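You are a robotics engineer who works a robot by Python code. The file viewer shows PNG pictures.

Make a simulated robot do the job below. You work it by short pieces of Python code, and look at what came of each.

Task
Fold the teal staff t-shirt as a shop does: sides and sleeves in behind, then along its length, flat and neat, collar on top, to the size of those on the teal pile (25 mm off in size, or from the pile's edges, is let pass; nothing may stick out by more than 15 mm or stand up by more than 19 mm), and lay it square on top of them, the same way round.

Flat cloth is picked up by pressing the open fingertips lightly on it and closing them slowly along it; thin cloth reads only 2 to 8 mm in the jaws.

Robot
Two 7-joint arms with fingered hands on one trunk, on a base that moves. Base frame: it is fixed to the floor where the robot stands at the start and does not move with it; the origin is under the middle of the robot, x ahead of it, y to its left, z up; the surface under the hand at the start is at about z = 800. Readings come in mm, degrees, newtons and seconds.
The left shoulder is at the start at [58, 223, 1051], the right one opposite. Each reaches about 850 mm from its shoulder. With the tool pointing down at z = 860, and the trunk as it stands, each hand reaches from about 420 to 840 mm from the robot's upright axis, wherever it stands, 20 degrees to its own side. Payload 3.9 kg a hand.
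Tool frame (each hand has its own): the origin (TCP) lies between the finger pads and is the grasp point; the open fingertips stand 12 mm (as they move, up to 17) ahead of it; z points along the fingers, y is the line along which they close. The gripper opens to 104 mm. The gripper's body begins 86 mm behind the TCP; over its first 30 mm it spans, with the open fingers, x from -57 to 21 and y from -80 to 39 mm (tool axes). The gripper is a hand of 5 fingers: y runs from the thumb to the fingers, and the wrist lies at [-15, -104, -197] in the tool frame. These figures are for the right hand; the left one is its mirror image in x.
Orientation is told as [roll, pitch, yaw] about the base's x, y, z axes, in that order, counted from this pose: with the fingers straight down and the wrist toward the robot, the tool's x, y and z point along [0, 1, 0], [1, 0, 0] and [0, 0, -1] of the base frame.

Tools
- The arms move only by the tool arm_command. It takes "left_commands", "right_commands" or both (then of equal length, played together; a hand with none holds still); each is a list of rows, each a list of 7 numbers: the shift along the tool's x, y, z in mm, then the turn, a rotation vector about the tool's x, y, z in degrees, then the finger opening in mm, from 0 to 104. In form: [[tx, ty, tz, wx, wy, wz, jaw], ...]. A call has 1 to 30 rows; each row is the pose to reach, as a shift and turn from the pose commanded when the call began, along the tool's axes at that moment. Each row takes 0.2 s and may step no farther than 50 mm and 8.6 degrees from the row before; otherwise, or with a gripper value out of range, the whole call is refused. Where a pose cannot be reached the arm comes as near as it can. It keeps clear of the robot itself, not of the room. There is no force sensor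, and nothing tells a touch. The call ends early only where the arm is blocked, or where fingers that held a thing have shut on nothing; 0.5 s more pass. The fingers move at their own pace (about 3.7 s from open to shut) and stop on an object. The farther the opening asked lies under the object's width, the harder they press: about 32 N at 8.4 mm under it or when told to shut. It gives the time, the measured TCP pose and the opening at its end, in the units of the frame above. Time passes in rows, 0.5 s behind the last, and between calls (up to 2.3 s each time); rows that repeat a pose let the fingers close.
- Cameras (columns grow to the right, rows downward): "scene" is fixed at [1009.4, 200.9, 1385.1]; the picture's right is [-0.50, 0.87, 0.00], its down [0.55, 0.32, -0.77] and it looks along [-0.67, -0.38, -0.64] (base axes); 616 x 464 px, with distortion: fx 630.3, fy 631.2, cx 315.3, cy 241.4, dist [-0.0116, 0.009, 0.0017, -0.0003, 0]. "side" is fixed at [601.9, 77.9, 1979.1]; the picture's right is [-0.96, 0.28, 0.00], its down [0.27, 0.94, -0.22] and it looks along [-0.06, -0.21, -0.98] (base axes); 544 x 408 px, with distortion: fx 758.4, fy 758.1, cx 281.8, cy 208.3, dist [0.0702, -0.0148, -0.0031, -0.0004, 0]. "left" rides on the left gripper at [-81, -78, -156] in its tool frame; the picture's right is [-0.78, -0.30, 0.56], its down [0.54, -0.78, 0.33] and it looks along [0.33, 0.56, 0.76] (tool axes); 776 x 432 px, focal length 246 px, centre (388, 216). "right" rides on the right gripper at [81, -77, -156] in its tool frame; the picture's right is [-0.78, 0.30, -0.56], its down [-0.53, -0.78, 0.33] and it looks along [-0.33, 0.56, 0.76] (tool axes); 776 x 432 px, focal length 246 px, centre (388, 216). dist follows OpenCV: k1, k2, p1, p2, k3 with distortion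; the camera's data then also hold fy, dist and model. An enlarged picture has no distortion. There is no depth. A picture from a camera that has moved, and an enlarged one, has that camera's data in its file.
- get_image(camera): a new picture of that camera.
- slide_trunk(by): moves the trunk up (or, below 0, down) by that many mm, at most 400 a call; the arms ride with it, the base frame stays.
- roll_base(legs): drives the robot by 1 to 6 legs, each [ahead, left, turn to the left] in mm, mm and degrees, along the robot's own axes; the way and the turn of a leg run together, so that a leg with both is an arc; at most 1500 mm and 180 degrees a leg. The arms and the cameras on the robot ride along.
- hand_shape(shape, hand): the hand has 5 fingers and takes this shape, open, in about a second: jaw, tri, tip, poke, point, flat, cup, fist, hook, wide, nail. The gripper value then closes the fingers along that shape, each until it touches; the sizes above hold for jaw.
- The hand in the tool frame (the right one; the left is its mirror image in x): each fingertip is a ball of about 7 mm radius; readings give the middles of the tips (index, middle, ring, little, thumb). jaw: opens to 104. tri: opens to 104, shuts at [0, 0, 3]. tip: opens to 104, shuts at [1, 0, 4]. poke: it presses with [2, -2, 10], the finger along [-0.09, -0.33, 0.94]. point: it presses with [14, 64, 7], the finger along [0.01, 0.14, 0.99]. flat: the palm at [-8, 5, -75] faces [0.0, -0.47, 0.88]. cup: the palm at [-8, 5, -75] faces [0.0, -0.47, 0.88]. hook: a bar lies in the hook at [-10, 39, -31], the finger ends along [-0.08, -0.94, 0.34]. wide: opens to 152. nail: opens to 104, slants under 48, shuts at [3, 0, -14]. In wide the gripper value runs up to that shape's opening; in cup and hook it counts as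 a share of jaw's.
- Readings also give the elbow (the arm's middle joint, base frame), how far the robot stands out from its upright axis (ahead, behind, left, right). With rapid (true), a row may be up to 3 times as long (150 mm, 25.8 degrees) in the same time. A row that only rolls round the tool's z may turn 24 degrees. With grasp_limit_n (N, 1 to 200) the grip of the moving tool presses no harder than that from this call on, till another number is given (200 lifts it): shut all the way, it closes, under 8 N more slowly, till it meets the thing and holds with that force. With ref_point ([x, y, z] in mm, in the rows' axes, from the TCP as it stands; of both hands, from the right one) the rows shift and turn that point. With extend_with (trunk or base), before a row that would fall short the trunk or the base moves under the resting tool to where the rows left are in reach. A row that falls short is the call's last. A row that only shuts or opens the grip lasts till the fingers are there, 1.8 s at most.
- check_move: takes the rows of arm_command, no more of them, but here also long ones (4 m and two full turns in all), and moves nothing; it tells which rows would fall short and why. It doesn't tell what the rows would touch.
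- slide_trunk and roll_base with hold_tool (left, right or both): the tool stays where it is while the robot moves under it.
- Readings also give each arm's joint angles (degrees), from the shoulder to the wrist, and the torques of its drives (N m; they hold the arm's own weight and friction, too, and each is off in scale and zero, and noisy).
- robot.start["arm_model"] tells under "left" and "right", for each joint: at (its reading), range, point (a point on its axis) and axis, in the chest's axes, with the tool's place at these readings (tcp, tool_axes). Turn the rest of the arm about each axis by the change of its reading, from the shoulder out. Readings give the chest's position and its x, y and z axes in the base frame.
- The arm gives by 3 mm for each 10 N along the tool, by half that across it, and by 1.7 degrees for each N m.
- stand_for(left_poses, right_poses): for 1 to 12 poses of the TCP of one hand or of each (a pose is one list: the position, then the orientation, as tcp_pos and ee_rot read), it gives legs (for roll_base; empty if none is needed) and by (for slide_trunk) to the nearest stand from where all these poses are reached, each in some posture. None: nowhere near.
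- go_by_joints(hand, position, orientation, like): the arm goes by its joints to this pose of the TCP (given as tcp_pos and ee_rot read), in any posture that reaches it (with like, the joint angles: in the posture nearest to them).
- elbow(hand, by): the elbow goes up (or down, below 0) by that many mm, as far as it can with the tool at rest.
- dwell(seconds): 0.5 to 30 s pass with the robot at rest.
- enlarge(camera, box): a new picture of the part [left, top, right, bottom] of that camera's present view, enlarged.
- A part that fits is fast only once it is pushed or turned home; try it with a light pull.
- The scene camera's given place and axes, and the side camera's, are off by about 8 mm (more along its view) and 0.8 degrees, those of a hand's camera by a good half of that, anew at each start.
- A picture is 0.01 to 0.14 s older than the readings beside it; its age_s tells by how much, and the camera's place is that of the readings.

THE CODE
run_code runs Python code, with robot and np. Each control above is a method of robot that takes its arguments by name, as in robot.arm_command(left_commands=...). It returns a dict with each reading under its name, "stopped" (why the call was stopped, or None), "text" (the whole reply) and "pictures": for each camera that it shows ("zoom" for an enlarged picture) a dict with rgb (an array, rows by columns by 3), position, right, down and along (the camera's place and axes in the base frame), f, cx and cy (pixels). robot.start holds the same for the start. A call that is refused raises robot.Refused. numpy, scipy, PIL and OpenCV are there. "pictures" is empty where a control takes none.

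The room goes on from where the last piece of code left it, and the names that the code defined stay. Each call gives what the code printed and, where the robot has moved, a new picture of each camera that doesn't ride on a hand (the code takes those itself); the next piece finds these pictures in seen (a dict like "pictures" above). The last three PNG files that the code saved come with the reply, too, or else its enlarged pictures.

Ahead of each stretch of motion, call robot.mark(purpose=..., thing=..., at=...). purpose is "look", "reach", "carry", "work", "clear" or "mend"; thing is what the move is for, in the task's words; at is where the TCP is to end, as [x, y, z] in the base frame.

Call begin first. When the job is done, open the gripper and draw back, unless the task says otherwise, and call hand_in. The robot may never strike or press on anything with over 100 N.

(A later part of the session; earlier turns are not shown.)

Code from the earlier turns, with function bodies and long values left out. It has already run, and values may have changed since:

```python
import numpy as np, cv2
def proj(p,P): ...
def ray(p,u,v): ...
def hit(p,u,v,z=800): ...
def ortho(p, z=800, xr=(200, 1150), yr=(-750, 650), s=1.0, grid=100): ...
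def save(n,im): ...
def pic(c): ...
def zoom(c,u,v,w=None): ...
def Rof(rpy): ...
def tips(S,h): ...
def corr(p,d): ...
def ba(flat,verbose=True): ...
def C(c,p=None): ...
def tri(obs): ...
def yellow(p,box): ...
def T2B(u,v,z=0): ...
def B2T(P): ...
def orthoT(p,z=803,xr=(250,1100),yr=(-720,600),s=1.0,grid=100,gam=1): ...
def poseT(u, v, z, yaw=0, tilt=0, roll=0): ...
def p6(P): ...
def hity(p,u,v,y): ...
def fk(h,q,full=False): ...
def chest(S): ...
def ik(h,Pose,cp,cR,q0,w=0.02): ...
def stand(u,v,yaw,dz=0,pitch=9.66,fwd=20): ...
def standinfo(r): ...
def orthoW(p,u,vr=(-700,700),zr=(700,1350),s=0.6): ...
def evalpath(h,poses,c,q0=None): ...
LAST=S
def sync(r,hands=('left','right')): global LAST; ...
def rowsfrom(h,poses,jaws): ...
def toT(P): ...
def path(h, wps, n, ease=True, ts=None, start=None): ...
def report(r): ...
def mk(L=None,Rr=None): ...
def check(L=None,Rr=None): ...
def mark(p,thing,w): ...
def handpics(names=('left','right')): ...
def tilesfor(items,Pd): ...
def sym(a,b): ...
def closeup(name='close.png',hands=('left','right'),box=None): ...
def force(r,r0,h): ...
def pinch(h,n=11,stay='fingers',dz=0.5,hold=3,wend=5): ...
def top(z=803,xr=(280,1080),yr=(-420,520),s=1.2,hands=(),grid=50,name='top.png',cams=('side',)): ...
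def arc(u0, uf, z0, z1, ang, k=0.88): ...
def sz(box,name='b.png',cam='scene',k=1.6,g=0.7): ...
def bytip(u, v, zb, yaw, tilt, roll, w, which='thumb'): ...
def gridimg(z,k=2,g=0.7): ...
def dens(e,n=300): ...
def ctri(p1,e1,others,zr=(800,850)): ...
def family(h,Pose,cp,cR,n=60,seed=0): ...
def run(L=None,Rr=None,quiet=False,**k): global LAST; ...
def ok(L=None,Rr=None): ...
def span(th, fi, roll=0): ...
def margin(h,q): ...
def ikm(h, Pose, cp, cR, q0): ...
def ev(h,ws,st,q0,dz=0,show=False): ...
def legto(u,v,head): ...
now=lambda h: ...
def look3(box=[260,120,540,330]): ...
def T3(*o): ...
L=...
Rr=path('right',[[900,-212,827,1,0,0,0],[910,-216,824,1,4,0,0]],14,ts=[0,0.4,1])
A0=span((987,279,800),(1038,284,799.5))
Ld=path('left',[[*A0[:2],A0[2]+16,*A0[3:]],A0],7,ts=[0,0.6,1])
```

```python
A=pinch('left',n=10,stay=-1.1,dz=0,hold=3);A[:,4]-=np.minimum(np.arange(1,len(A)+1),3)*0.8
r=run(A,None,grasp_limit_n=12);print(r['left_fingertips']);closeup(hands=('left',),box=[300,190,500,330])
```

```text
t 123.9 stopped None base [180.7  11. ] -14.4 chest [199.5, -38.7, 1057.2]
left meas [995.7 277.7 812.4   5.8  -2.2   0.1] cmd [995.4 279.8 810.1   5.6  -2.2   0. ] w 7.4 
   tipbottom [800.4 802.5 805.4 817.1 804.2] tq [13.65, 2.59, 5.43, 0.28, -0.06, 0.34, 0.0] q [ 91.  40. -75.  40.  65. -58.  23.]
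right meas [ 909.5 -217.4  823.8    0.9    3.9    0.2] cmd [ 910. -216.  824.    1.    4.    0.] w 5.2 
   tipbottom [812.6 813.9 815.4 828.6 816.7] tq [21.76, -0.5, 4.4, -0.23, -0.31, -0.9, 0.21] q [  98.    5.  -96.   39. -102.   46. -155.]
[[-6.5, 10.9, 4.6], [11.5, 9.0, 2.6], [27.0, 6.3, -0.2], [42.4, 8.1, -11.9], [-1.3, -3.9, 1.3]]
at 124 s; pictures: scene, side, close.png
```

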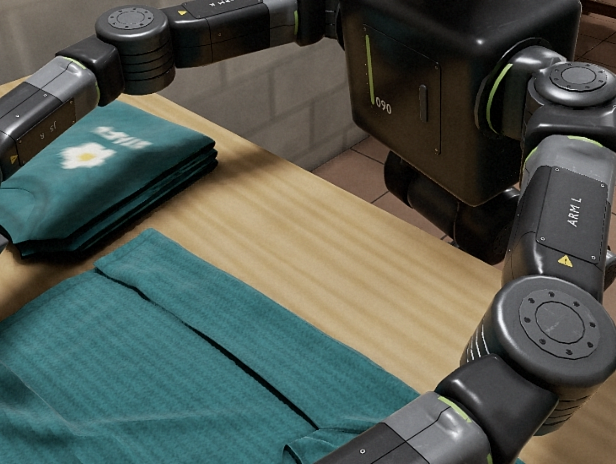

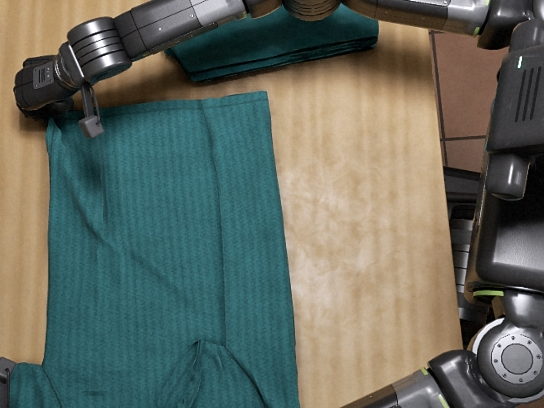

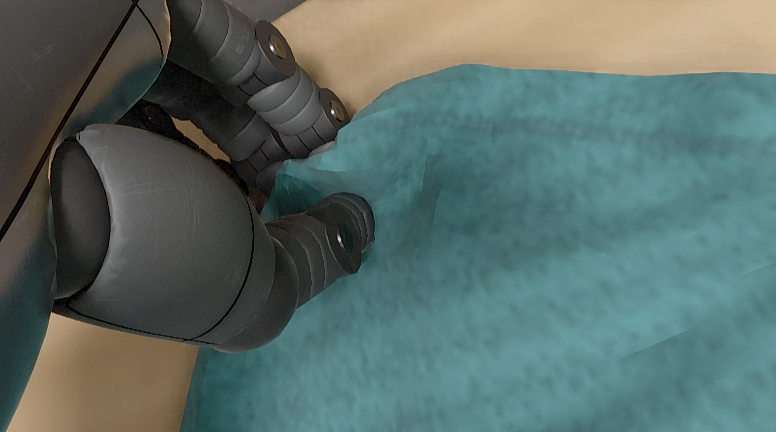

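```python
angs=[20,45,70,95,120,142,160]
Lw=[];Rw=[]
for a in angs:
    t=np.radians(a);k=a/160
    rl=174-16*min(1,a/70);Lw.append([820+rl*np.cos(t),280+5*k,812+rl*np.sin(t)*(1 if a<150 else 0.8),6-16*k,6*k,0,0])
    rr=74-12*min(1,a/70);Rw.append([836+rr*np.cos(t),-216+2*k,814+rr*np.sin(t),1+3*k,4+14*k,0,0])
Lw[-1][0]=668;Rw[-1][0]=777
print(np.round(Lw),np.round(Rw))
ts=np.array([0]+angs)/160
L=path('left',Lw,30,ts=ts);Rr=path('right',Rw,30,ts=ts)
if ok(L,Rr):
    mark('work','fold the far side and sleeve of the teal t-shirt in',L[-1])
    r=run(L,Rr);look3()
```

```text
[[979. 281. 870.   4.   1.   0.   0.]
 [936. 281. 928.   2.   2.   0.   0.]
 [874. 282. 960.  -1.   3.   0.   0.]
 [806. 283. 969.  -4.   4.   0.   0.]
 [741. 284. 949.  -6.   4.   0.   0.]
 [695. 284. 909.  -8.   5.   0.   0.]
 [668. 285. 855. -10.   6.   0.   0.]] [[ 902. -216.  838.    1.    6.    0.    0.]
 [ 883. -215.  861.    2.    8.    0.    0.]
 [ 857. -215.  872.    2.   10.    0.    0.]
 [ 831. -215.  876.    3.   12.    0.    0.]
 [ 805. -214.  868.    3.   14.    0.    0.]
 [ 787. -214.  852.    4.   16.    0.    0.]
 [ 777. -214.  835.    4.   18.    0.    0.]]
every row is in reach
t 131.1 stopped None base [180.7  11. ] -14.4 chest [198.3, -37.8, 1057.1]
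left meas [668.9 283.3 855.2  -9.8   5.7   0.1] cmd [668.  285.  855.2 -10.    6.    0. ] w 5.8 
   tipbottom [844.8 845.7 849.2 860.6 846.3] tq [3.44, 2.94, 8.83, -0.34, -0.28, 0.62, 0.02] q [ 89. 100. -82. 136.  57. -56.  51.]
right meas [ 777.  -214.8  834.5    3.8   17.9    0.2] cmd [ 777.  -214.   835.2    4.    18.     0. ] w 4.3 
   tipbottom [826.8 827.2 827.  839.6 826.9] tq [17.03, -0.37, 7.05, 0.38, -0.65, -0.46, 0.2] q [ 100.   35. -102.   99. -144.   48. -108.]
at 131 s; pictures: scene, side, a.png, b.png, close.png
```

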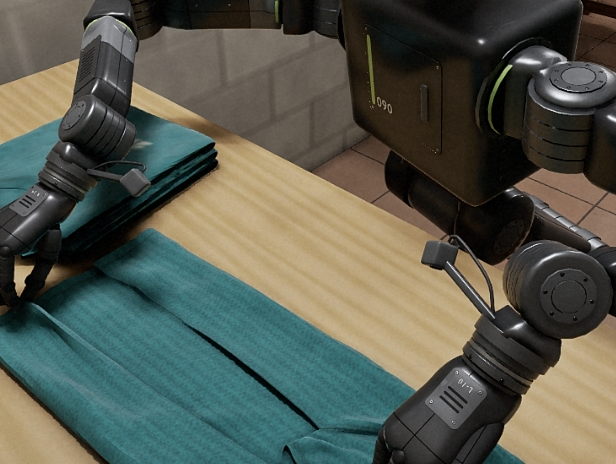

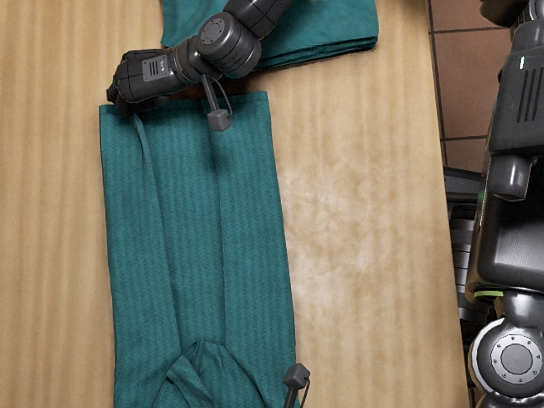

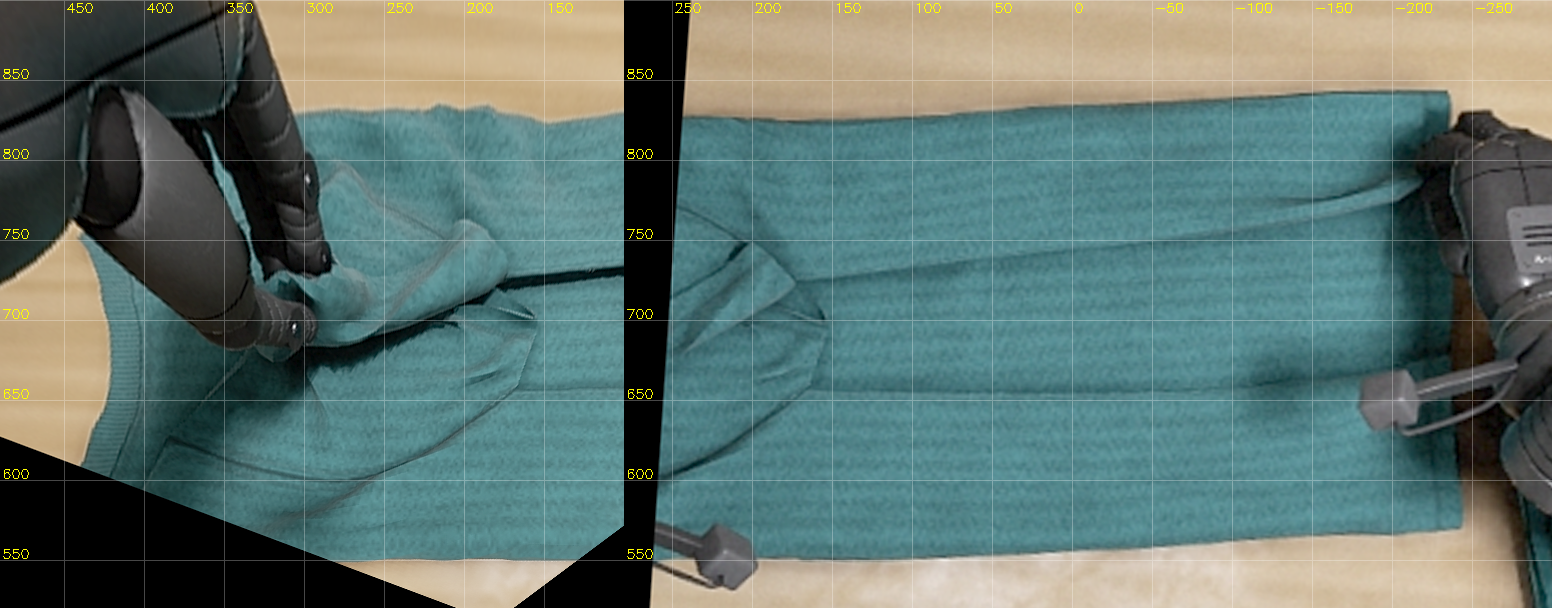

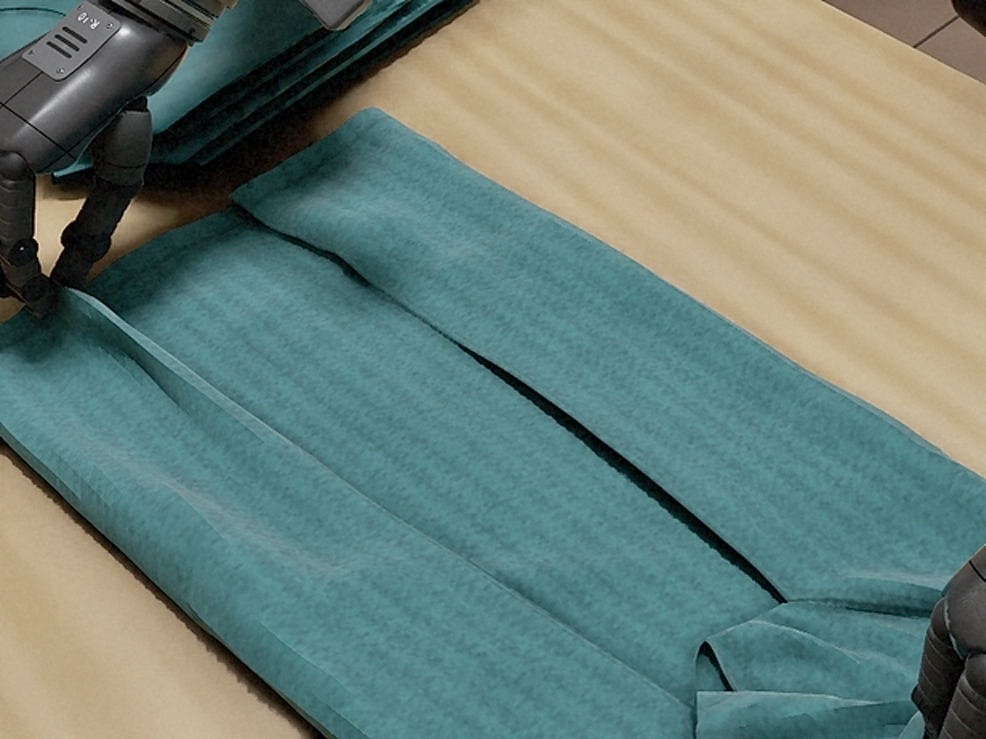

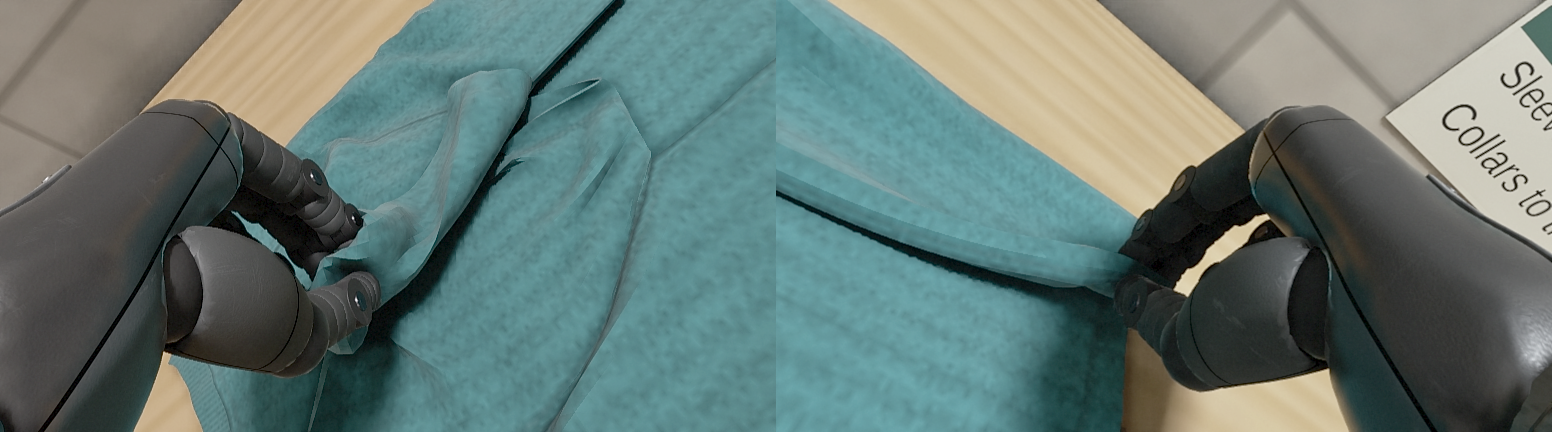

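```python
Lw=[[661,285,841,-10,2,0,0],[660,285,839,-10,-3,0,5],bytip(669,284,829,-10,-15,0,22,'f'),bytip(668,284,827,-10,-26,0,40,'f')]
Rw=[[775,-214,830,4,12,0,0],[774,-214,828,4,5,0,5],bytip(784,-213,818,4,-12,0,20,'f'),bytip(782,-212,816,4,-26,0,36,'f')]
ts=[0,0.22,0.38,0.7,1]
L=path('left',Lw,14,ts=ts,ease=False);Rr=path('right',Rw,14,ts=ts,ease=False)
if ok(L,Rr):
    mark('work','let go of the far flap of the teal t-shirt',Rw[-1])
    r=run(L,Rr);look3([220,100,560,350])
```

```text
every row is in reach
t 134.6 stopped None base [180.7  11. ] -14.4 chest [198.4, -37.6, 1058.0]
left meas [646.5 286.2 850.5 -10.  -25.8  -0.1] cmd [645.4 288.  849.7 -10.  -26.    0. ] w 40.7 
   tipbottom [828.2 828.3 832.  841.6 852.6] tq [6.16, 2.95, 9.38, -0.72, -0.12, 0.37, 0.03] q [ 90.  84. -76. 118.  85. -86.  38.]
right meas [ 760.8 -214.7  837.7    3.8  -26.1    0.1] cmd [ 760.9 -213.5  837.8    4.   -26.     0. ] w 33.8 
   tipbottom [816.2 816.1 817.6 829.4 838.3] tq [19.71, -1.2, 5.37, -0.63, -0.16, -0.44, 0.2] q [ 106.   14. -101.   58.  -84.   75. -154.]
at 135 s; pictures: scene, side, a.png, b.png, close.png
```

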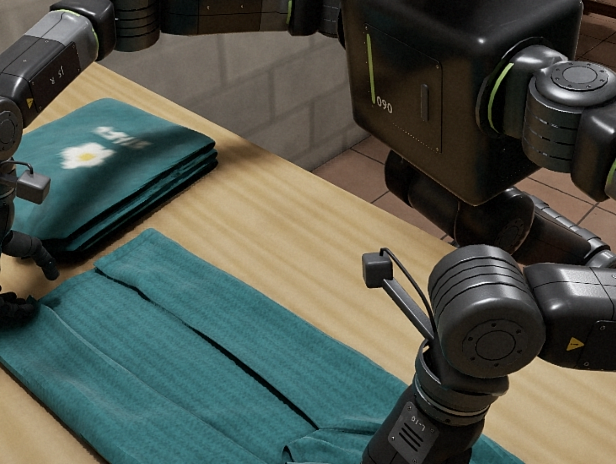

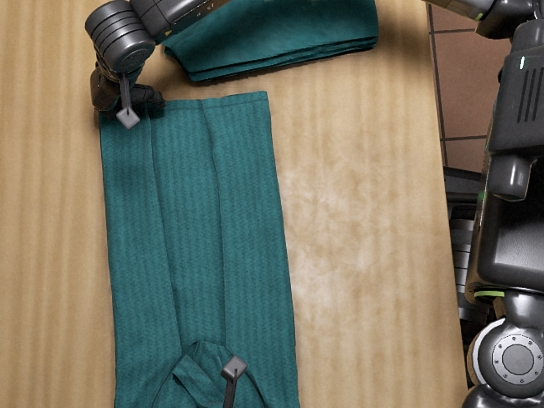

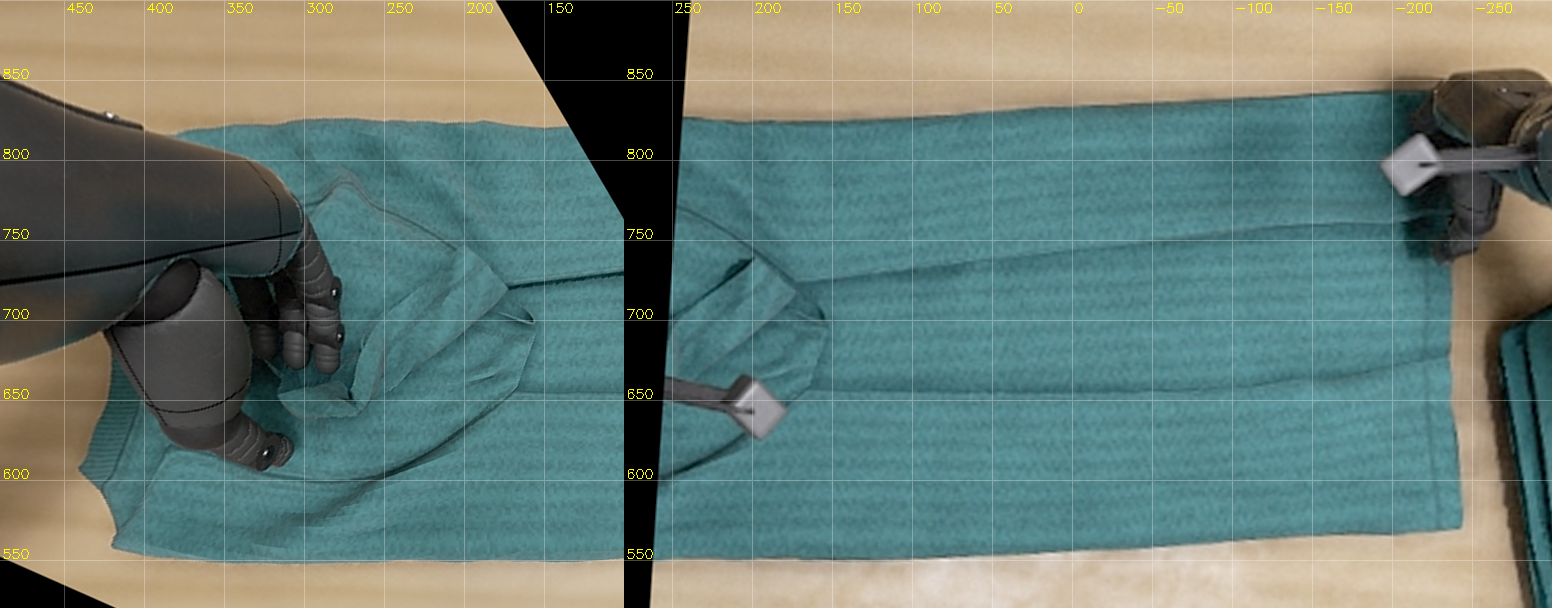

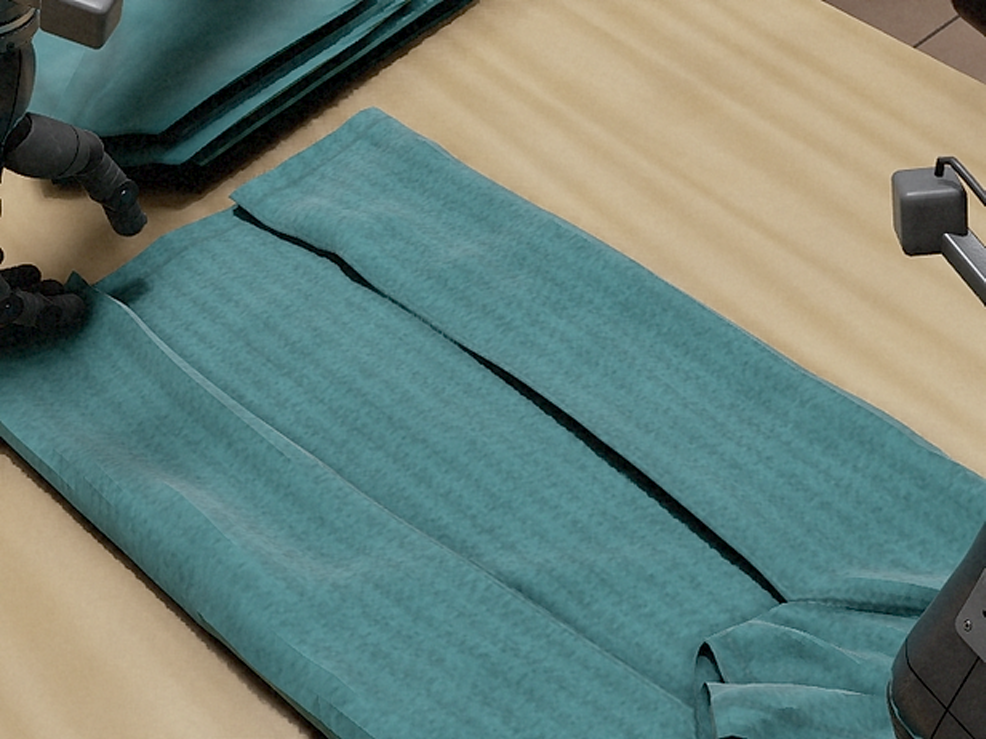

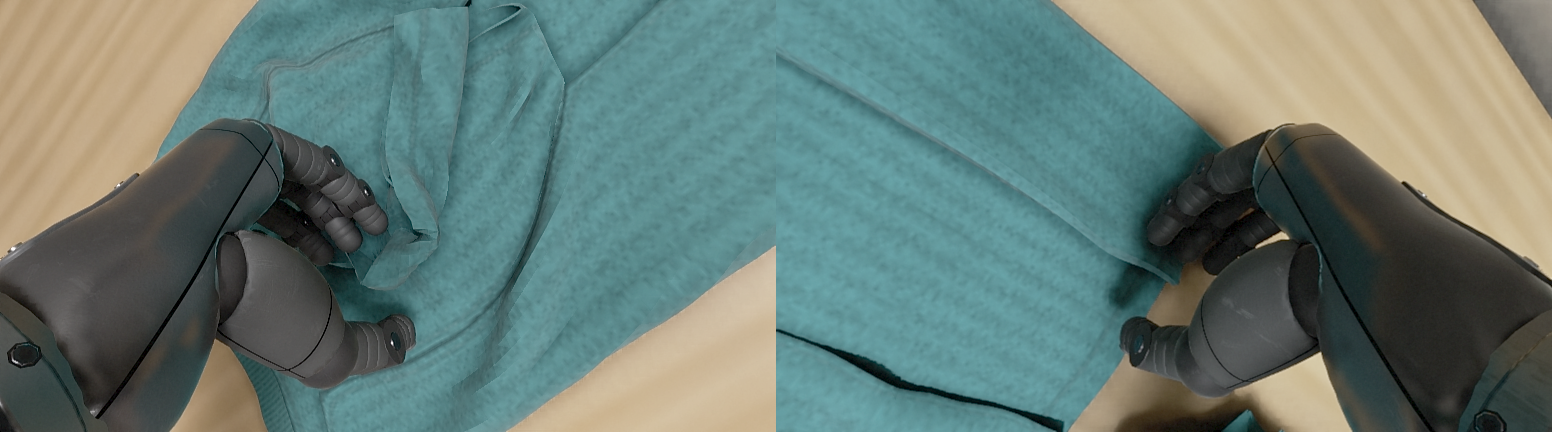

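```python
zA=C('left',robot.enlarge(camera='left',box=[330,95,500,290])['pictures']['zoom']);save('a.png',gridimg(zA,1.9,0.6))
zE=C('scene',robot.enlarge(camera='scene',box=[270,400,390,464])['pictures']['zoom'])
zC=C('side',robot.enlarge(camera='side',box=[140,325,260,408])['pictures']['zoom'])
t=np.zeros((700,924+816,3),np.uint8);b=gridimg(zE,1.5,0.6);t[:b.shape[0],:b.shape[1]]=b;d=gridimg(zC,1.5,0.6);t[:d.shape[0],924:924+d.shape[1]]=d;save('c.png',t)
```

```text
at 135 s; pictures: a.png, c.png
```

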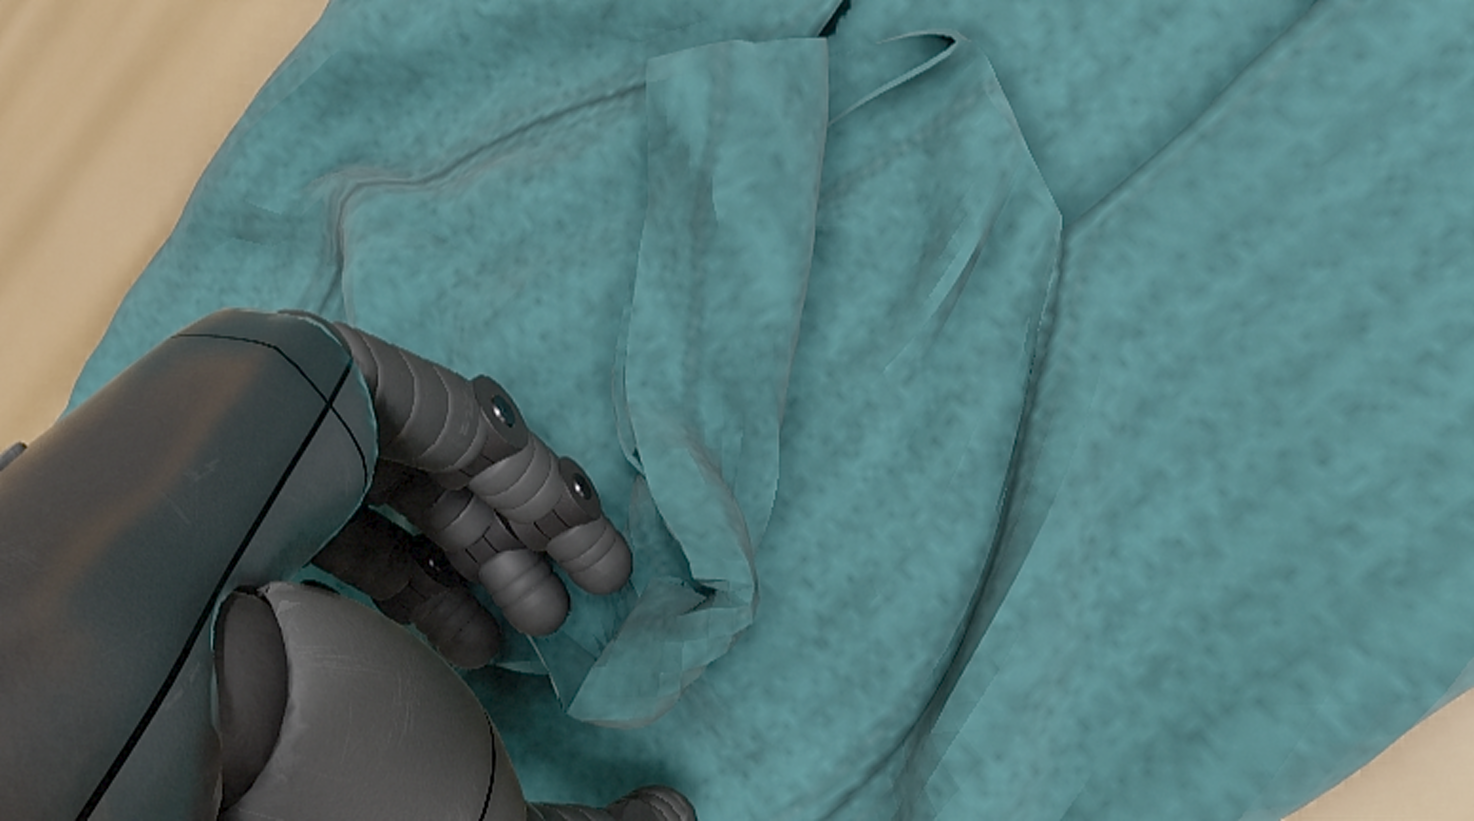

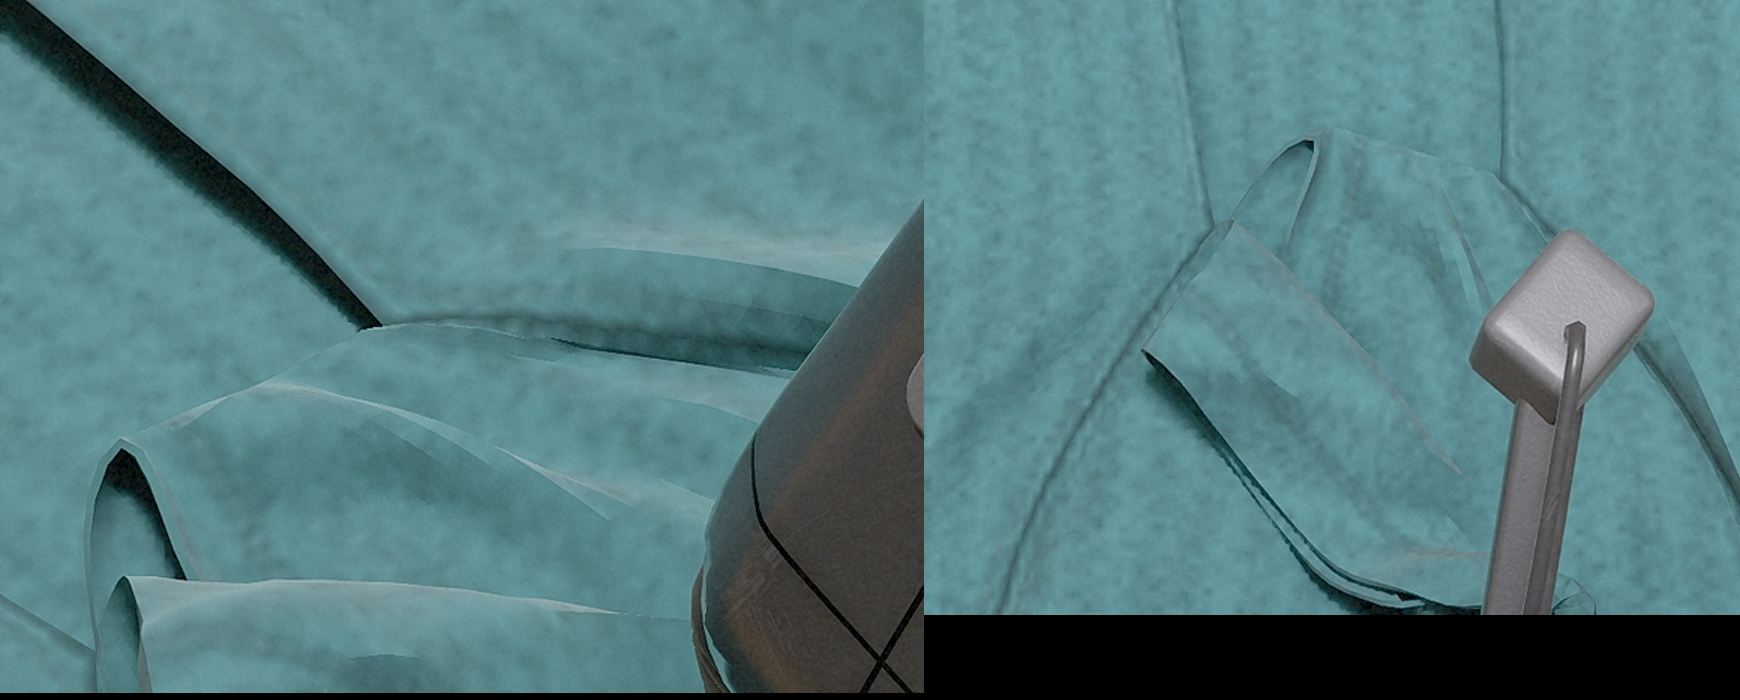

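```python
print('corner',T3((zA,(647,58),1.9),(zC,(218,350),1.5)))
print('hinge end',T3((zA,(827,38),1.9),(zC,(309,221),1.5),(zE,(128,577),1.5)))
print('near cuff corner',T3((zA,(958,36),1.9),(zC,(391,136),1.5),(zE,(122,440),1.5)))
eA=np.array([(647,58),(645,200),(630,320),(630,400),(645,480),(685,550),(697,585)])/1.9
eC=np.array([(218,350),(262,400),(330,478),(385,545),(430,580),(500,597),(555,607)])/1.5
ctri(zA,eA,[(zC,eC)])
for z in(825,835):print([B2T(hit(zA,u/1.9,v/1.9,z)).round() for u,v in[(567,712),(645,590),(755,610),(660,722),(780,480)]])
```

```text
corner (array([735., 200., 832.]), np.float64(2.4))
hinge end (array([714., 173., 824.]), np.float64(4.0))
near cuff corner (array([697., 156., 816.]), np.float64(3.8))
[(array([734., 201., 835.]), np.float64(0.3))]
[(array([718., 221., 824.]), np.float64(0.3))]
[(array([704., 241., 822.]), np.float64(0.2))]
[(array([690., 252., 825.]), np.float64(0.2))]
[(array([672., 256., 842.]), np.float64(0.4))]
[(array([657., 260., 838.]), np.float64(23.0))]
[(array([649., 261., 846.]), np.float64(44.7))]
[array([651., 309., 825.]), array([659., 277., 825.]), array([640., 261., 825.]), array([636., 293., 825.]), array([656., 240., 825.])]
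[array([650., 303., 835.]), array([657., 273., 835.]), array([640., 258., 835.]), array([636., 289., 835.]), array([655., 238., 835.])]
at 135 s; pictures: none, as the robot has not moved
```

```python
Lw=[bytip(660,281,820,-8,-28,0,40,'f'),bytip(622,274,819,-4,-28,0,40,'f'),bytip(624,248,819,0,-28,0,40,'f'),bytip(655,216,819.5,4,-28,0,40,'f'),bytip(682,184,819.5,4,-28,0,40,'f'),bytip(684,158,822,2,-28,0,40,'f'),bytip(660,170,880,-8,-28,0,40,'f')]
ts=[0,0.1,0.28,0.42,0.58,0.73,0.84,1]
L=path('left',Lw,26,ts=ts,ease=False)
Rr=path('right',[bytip(745,-213,814,4,-26,0,36,'f'),bytip(720,-208,830,3,-24,0,36,'f'),bytip(690,-195,880,0,-18,0,36,'f')],26,ts=[0,0.3,0.55,1],ease=False)
if ok(L,Rr):
    mark('work','smooth the far sleeve of the teal t-shirt',Lw[-1])
    r=run(L,Rr);look3([200,100,560,400])
```

```text
every row is in reach
t 140.4 stopped None base [180.7  11. ] -14.4 chest [198.5, -38.4, 1058.2]
left meas [639.3 171.6 903.4  -8.1 -27.8   0.1] cmd [637.8 173.1 903.4  -8.  -28.    0. ] w 40.7 
   tipbottom [880.3 880.5 884.2 893.5 906.5] tq [9.11, 0.04, 9.0, -1.27, -0.04, 0.08, 0.09] q [ 98.  65. -73. 119.  89. -99.  60.]
right meas [ 667.1 -197.1  898.1   -0.2  -18.1   -0.2] cmd [ 667.  -195.   898.7   -0.   -18.    -0. ] w 33.8 
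   tipbottom [879.6 879.6 881.5 894.2 895.3] tq [16.69, -1.79, 6.51, -1.0, -0.25, -0.36, 0.2] q [ 117.   30. -102.   97.  -90.   74. -127.]
at 140 s; pictures: scene, side, a.png, b.png, close.png
```

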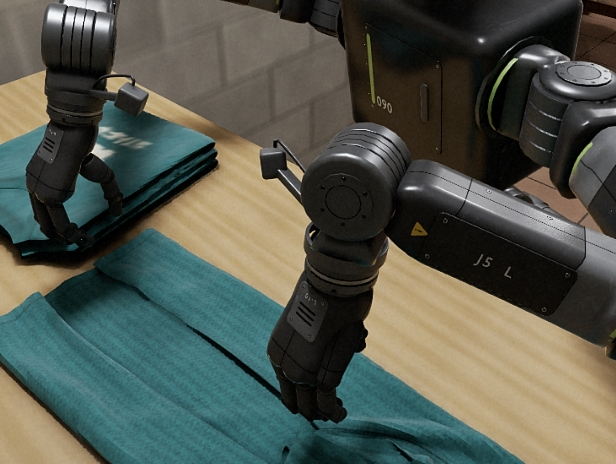

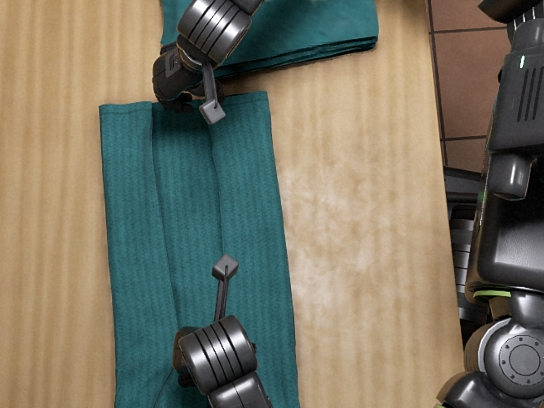

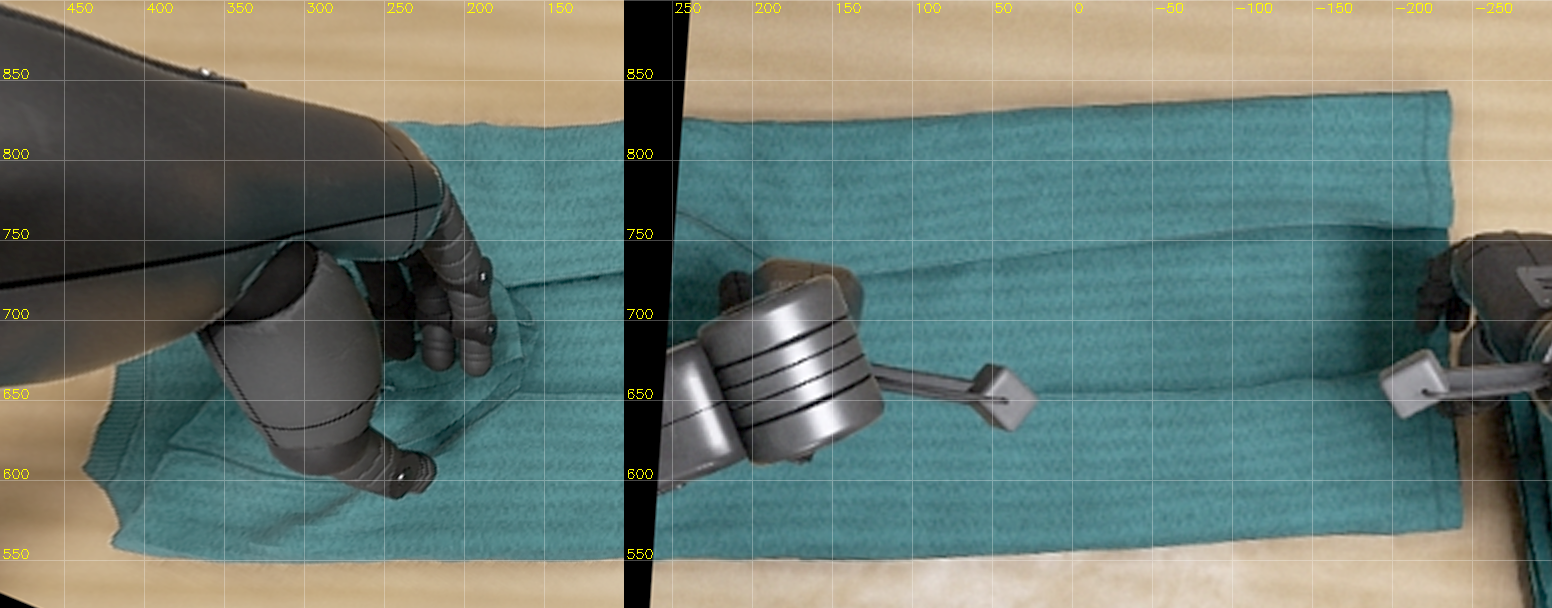

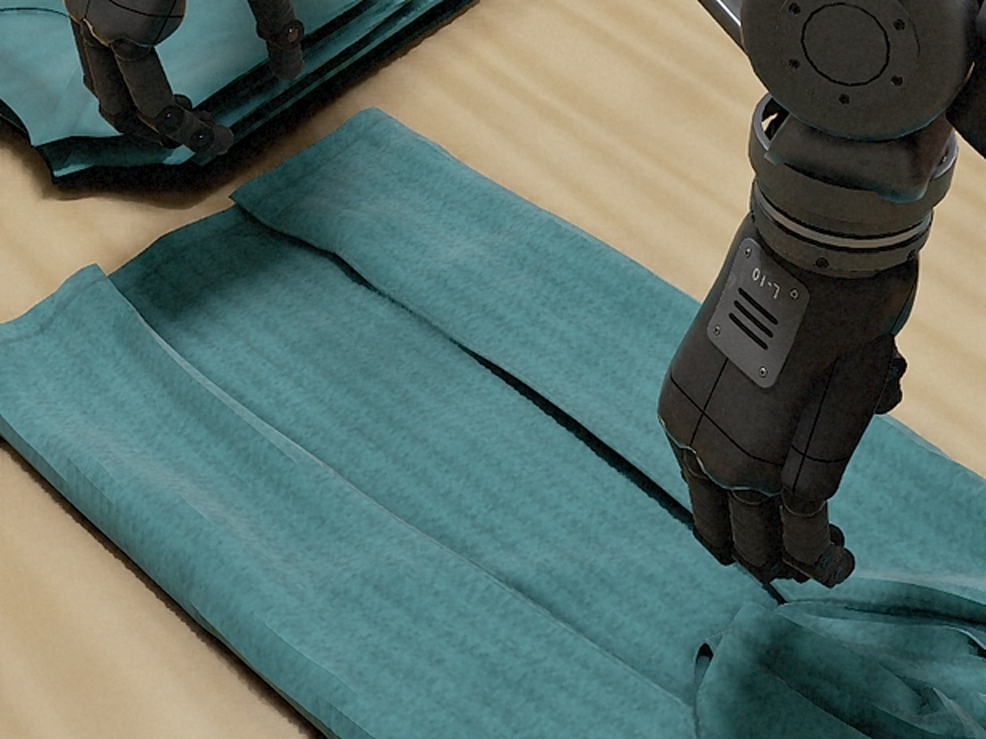

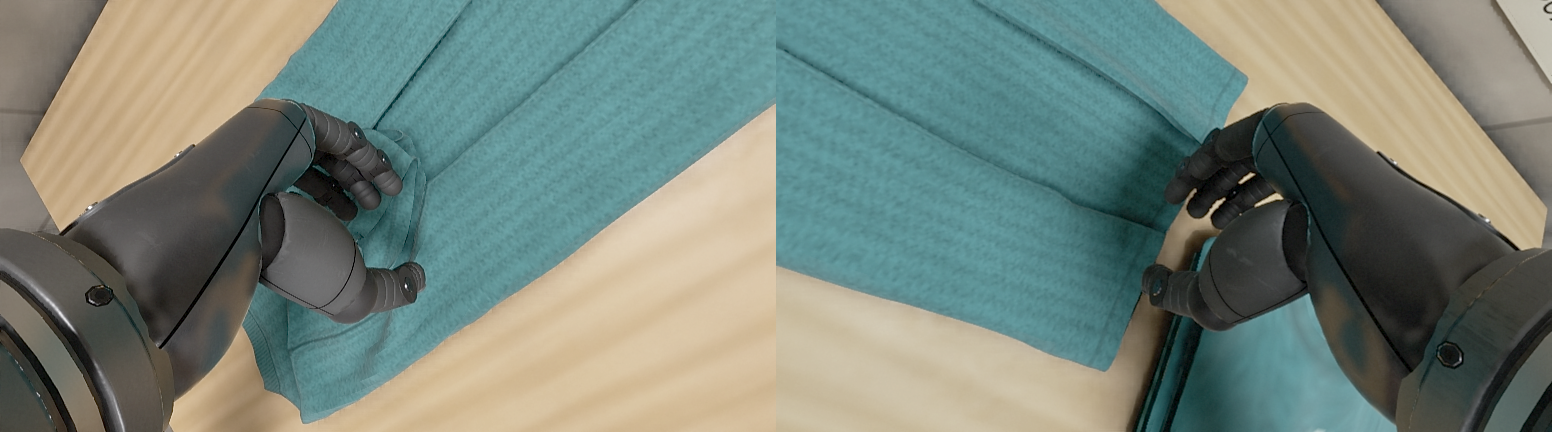

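```python
import inspect
report(LAST)
top(z=808,xr=(280,1080),yr=(-620,400),s=1.2)
sz([0,150,616,464],name='b.png',k=1.8)
hp=handpics(('left',))
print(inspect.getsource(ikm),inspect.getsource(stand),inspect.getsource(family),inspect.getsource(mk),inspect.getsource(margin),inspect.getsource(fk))
```

```text
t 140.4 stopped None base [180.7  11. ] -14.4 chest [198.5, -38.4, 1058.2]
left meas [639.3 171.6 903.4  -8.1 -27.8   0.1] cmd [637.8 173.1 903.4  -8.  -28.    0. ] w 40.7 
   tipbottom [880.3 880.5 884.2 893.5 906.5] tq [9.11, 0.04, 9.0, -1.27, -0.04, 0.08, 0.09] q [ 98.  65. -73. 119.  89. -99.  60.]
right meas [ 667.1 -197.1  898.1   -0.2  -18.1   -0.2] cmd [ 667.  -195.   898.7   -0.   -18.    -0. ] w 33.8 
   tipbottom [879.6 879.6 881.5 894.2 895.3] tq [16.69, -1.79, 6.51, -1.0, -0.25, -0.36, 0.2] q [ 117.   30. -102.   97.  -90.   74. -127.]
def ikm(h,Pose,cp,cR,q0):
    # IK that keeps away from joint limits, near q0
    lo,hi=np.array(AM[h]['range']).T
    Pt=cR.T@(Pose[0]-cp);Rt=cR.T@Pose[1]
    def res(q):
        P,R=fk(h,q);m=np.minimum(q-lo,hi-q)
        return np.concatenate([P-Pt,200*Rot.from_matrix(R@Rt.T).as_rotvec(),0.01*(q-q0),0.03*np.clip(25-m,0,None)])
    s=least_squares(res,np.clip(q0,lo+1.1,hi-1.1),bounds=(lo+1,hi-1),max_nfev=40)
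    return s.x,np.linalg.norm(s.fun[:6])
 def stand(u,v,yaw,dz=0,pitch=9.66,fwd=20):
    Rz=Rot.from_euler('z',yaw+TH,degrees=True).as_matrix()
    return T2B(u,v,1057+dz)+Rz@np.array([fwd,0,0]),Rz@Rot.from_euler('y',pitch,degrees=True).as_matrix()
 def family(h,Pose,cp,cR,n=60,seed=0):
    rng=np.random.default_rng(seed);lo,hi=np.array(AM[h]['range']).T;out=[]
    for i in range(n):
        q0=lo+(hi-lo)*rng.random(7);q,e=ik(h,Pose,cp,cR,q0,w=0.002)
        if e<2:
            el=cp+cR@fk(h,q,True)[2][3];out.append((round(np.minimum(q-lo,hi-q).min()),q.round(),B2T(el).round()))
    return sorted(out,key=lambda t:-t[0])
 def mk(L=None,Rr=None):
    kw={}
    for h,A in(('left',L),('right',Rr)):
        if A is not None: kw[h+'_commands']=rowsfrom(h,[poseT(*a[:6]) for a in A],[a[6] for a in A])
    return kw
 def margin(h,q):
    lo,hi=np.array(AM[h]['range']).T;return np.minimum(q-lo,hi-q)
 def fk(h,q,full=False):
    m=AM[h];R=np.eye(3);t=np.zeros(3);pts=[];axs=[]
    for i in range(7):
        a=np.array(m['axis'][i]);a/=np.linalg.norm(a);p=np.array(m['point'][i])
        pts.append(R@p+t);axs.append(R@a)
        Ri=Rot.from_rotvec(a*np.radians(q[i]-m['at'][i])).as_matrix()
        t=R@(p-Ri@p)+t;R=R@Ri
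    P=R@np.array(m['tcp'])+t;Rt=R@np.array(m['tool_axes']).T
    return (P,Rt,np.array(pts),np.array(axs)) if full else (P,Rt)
at 140 s; pictures: top.png, b.png, left.png
```

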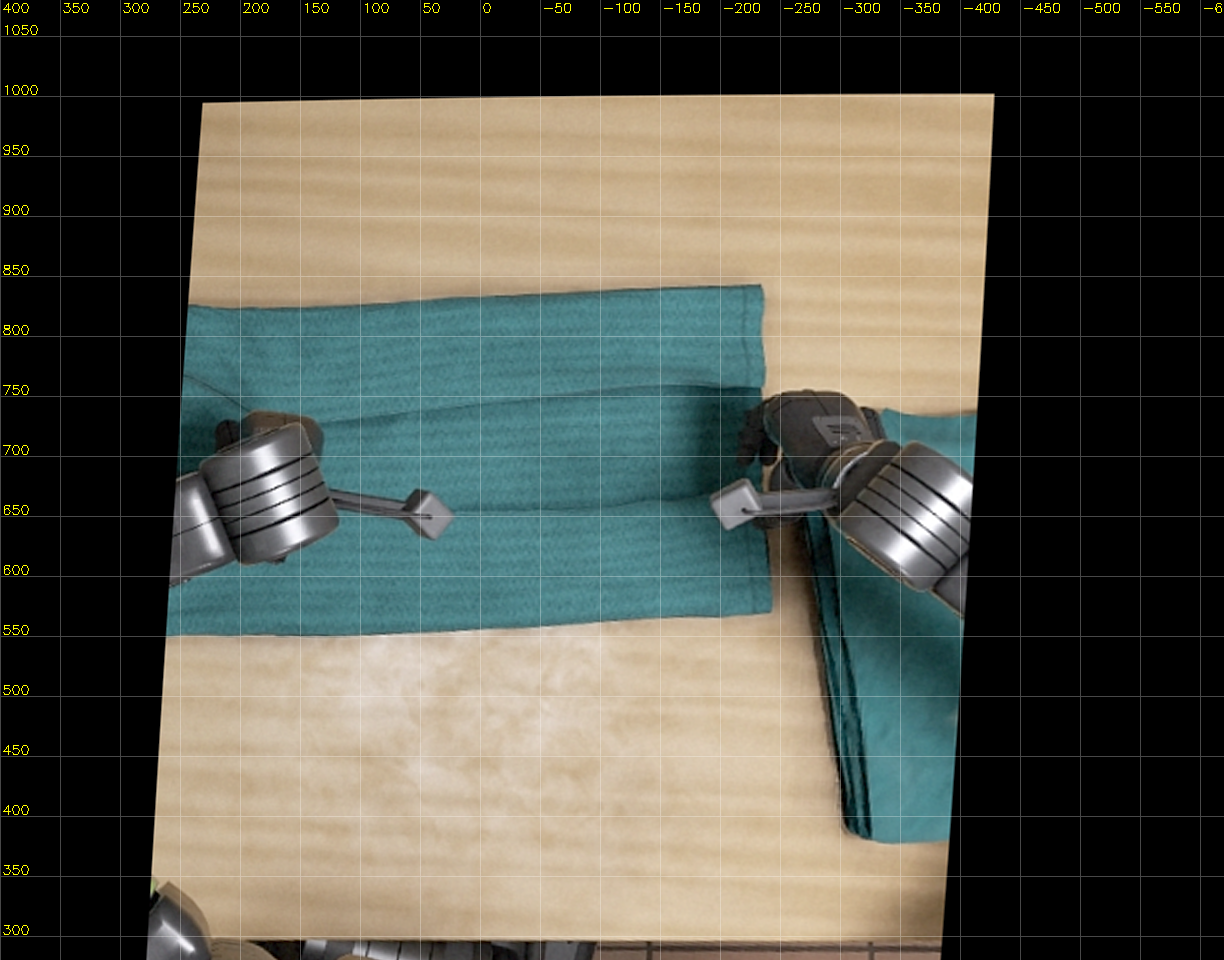

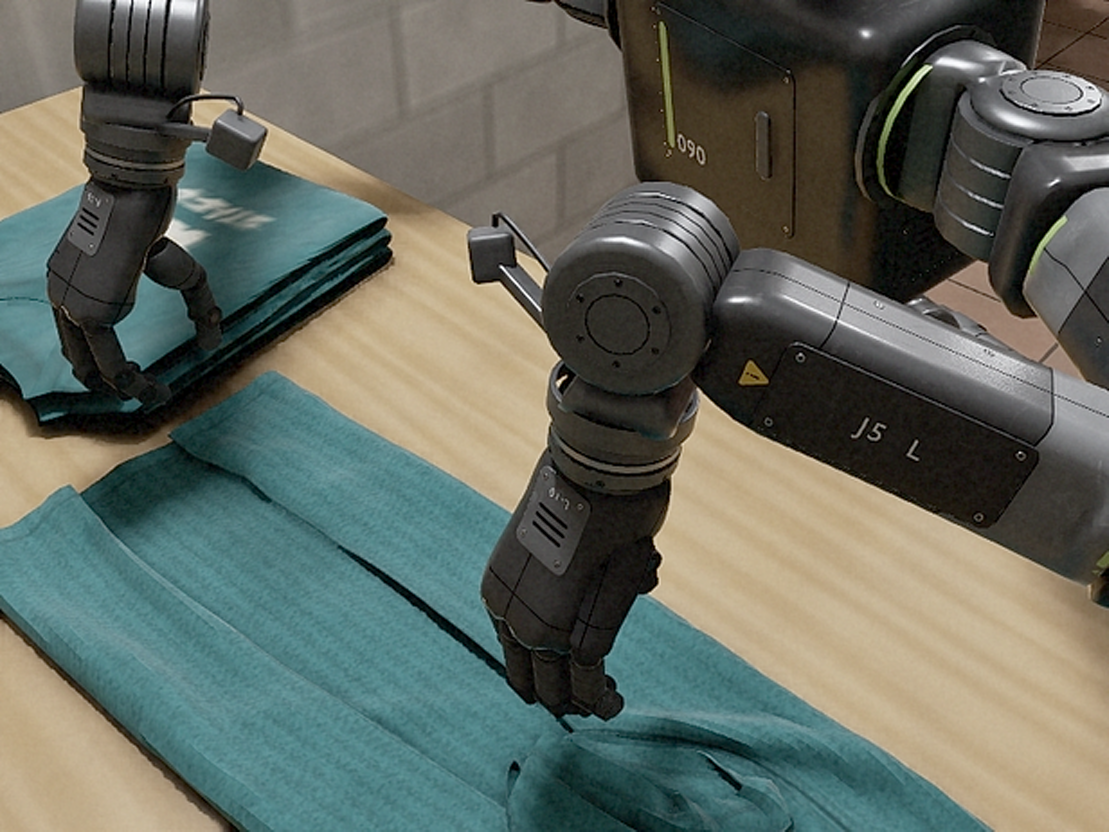

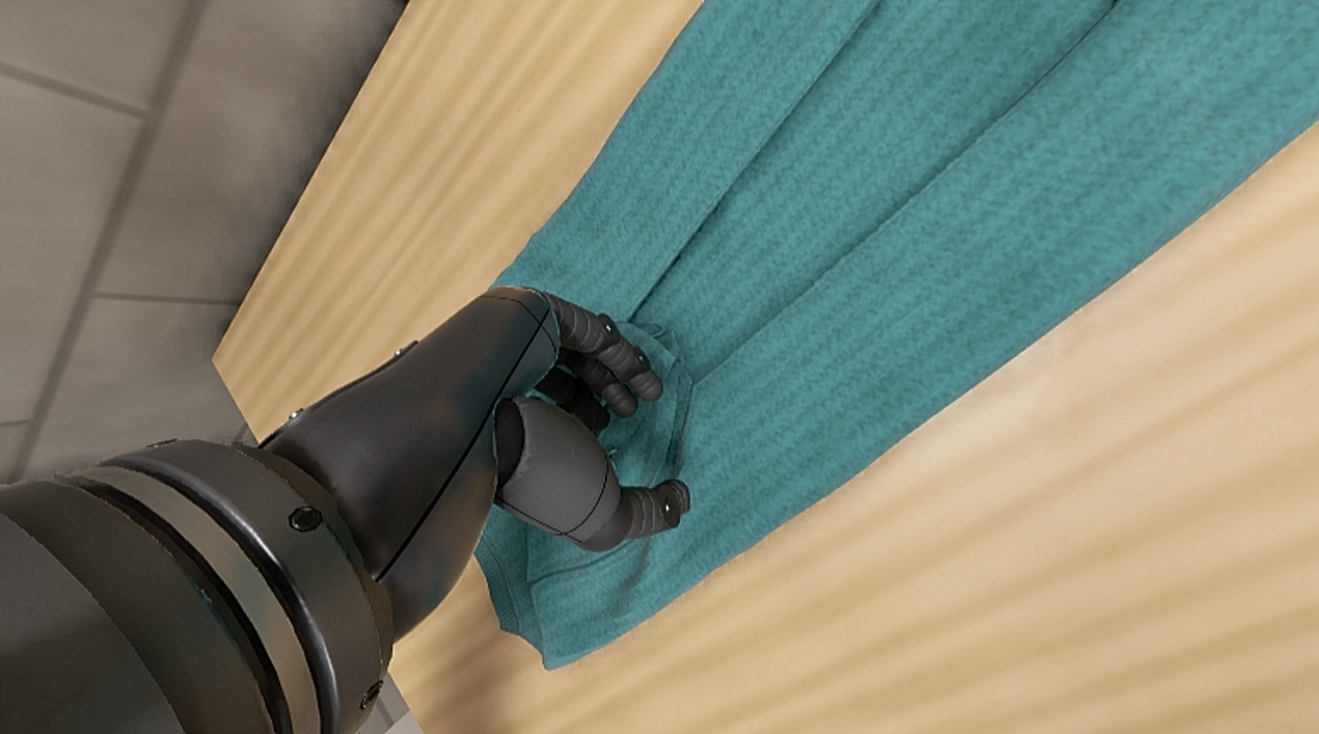

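```python
sz([260,380,460,464],name='b.png',k=2.0)
hp=handpics(('right',))
closeup(hands=('left',),box=[280,160,440,400])
```

```text
at 140 s; pictures: b.png, right.png, close.png
```

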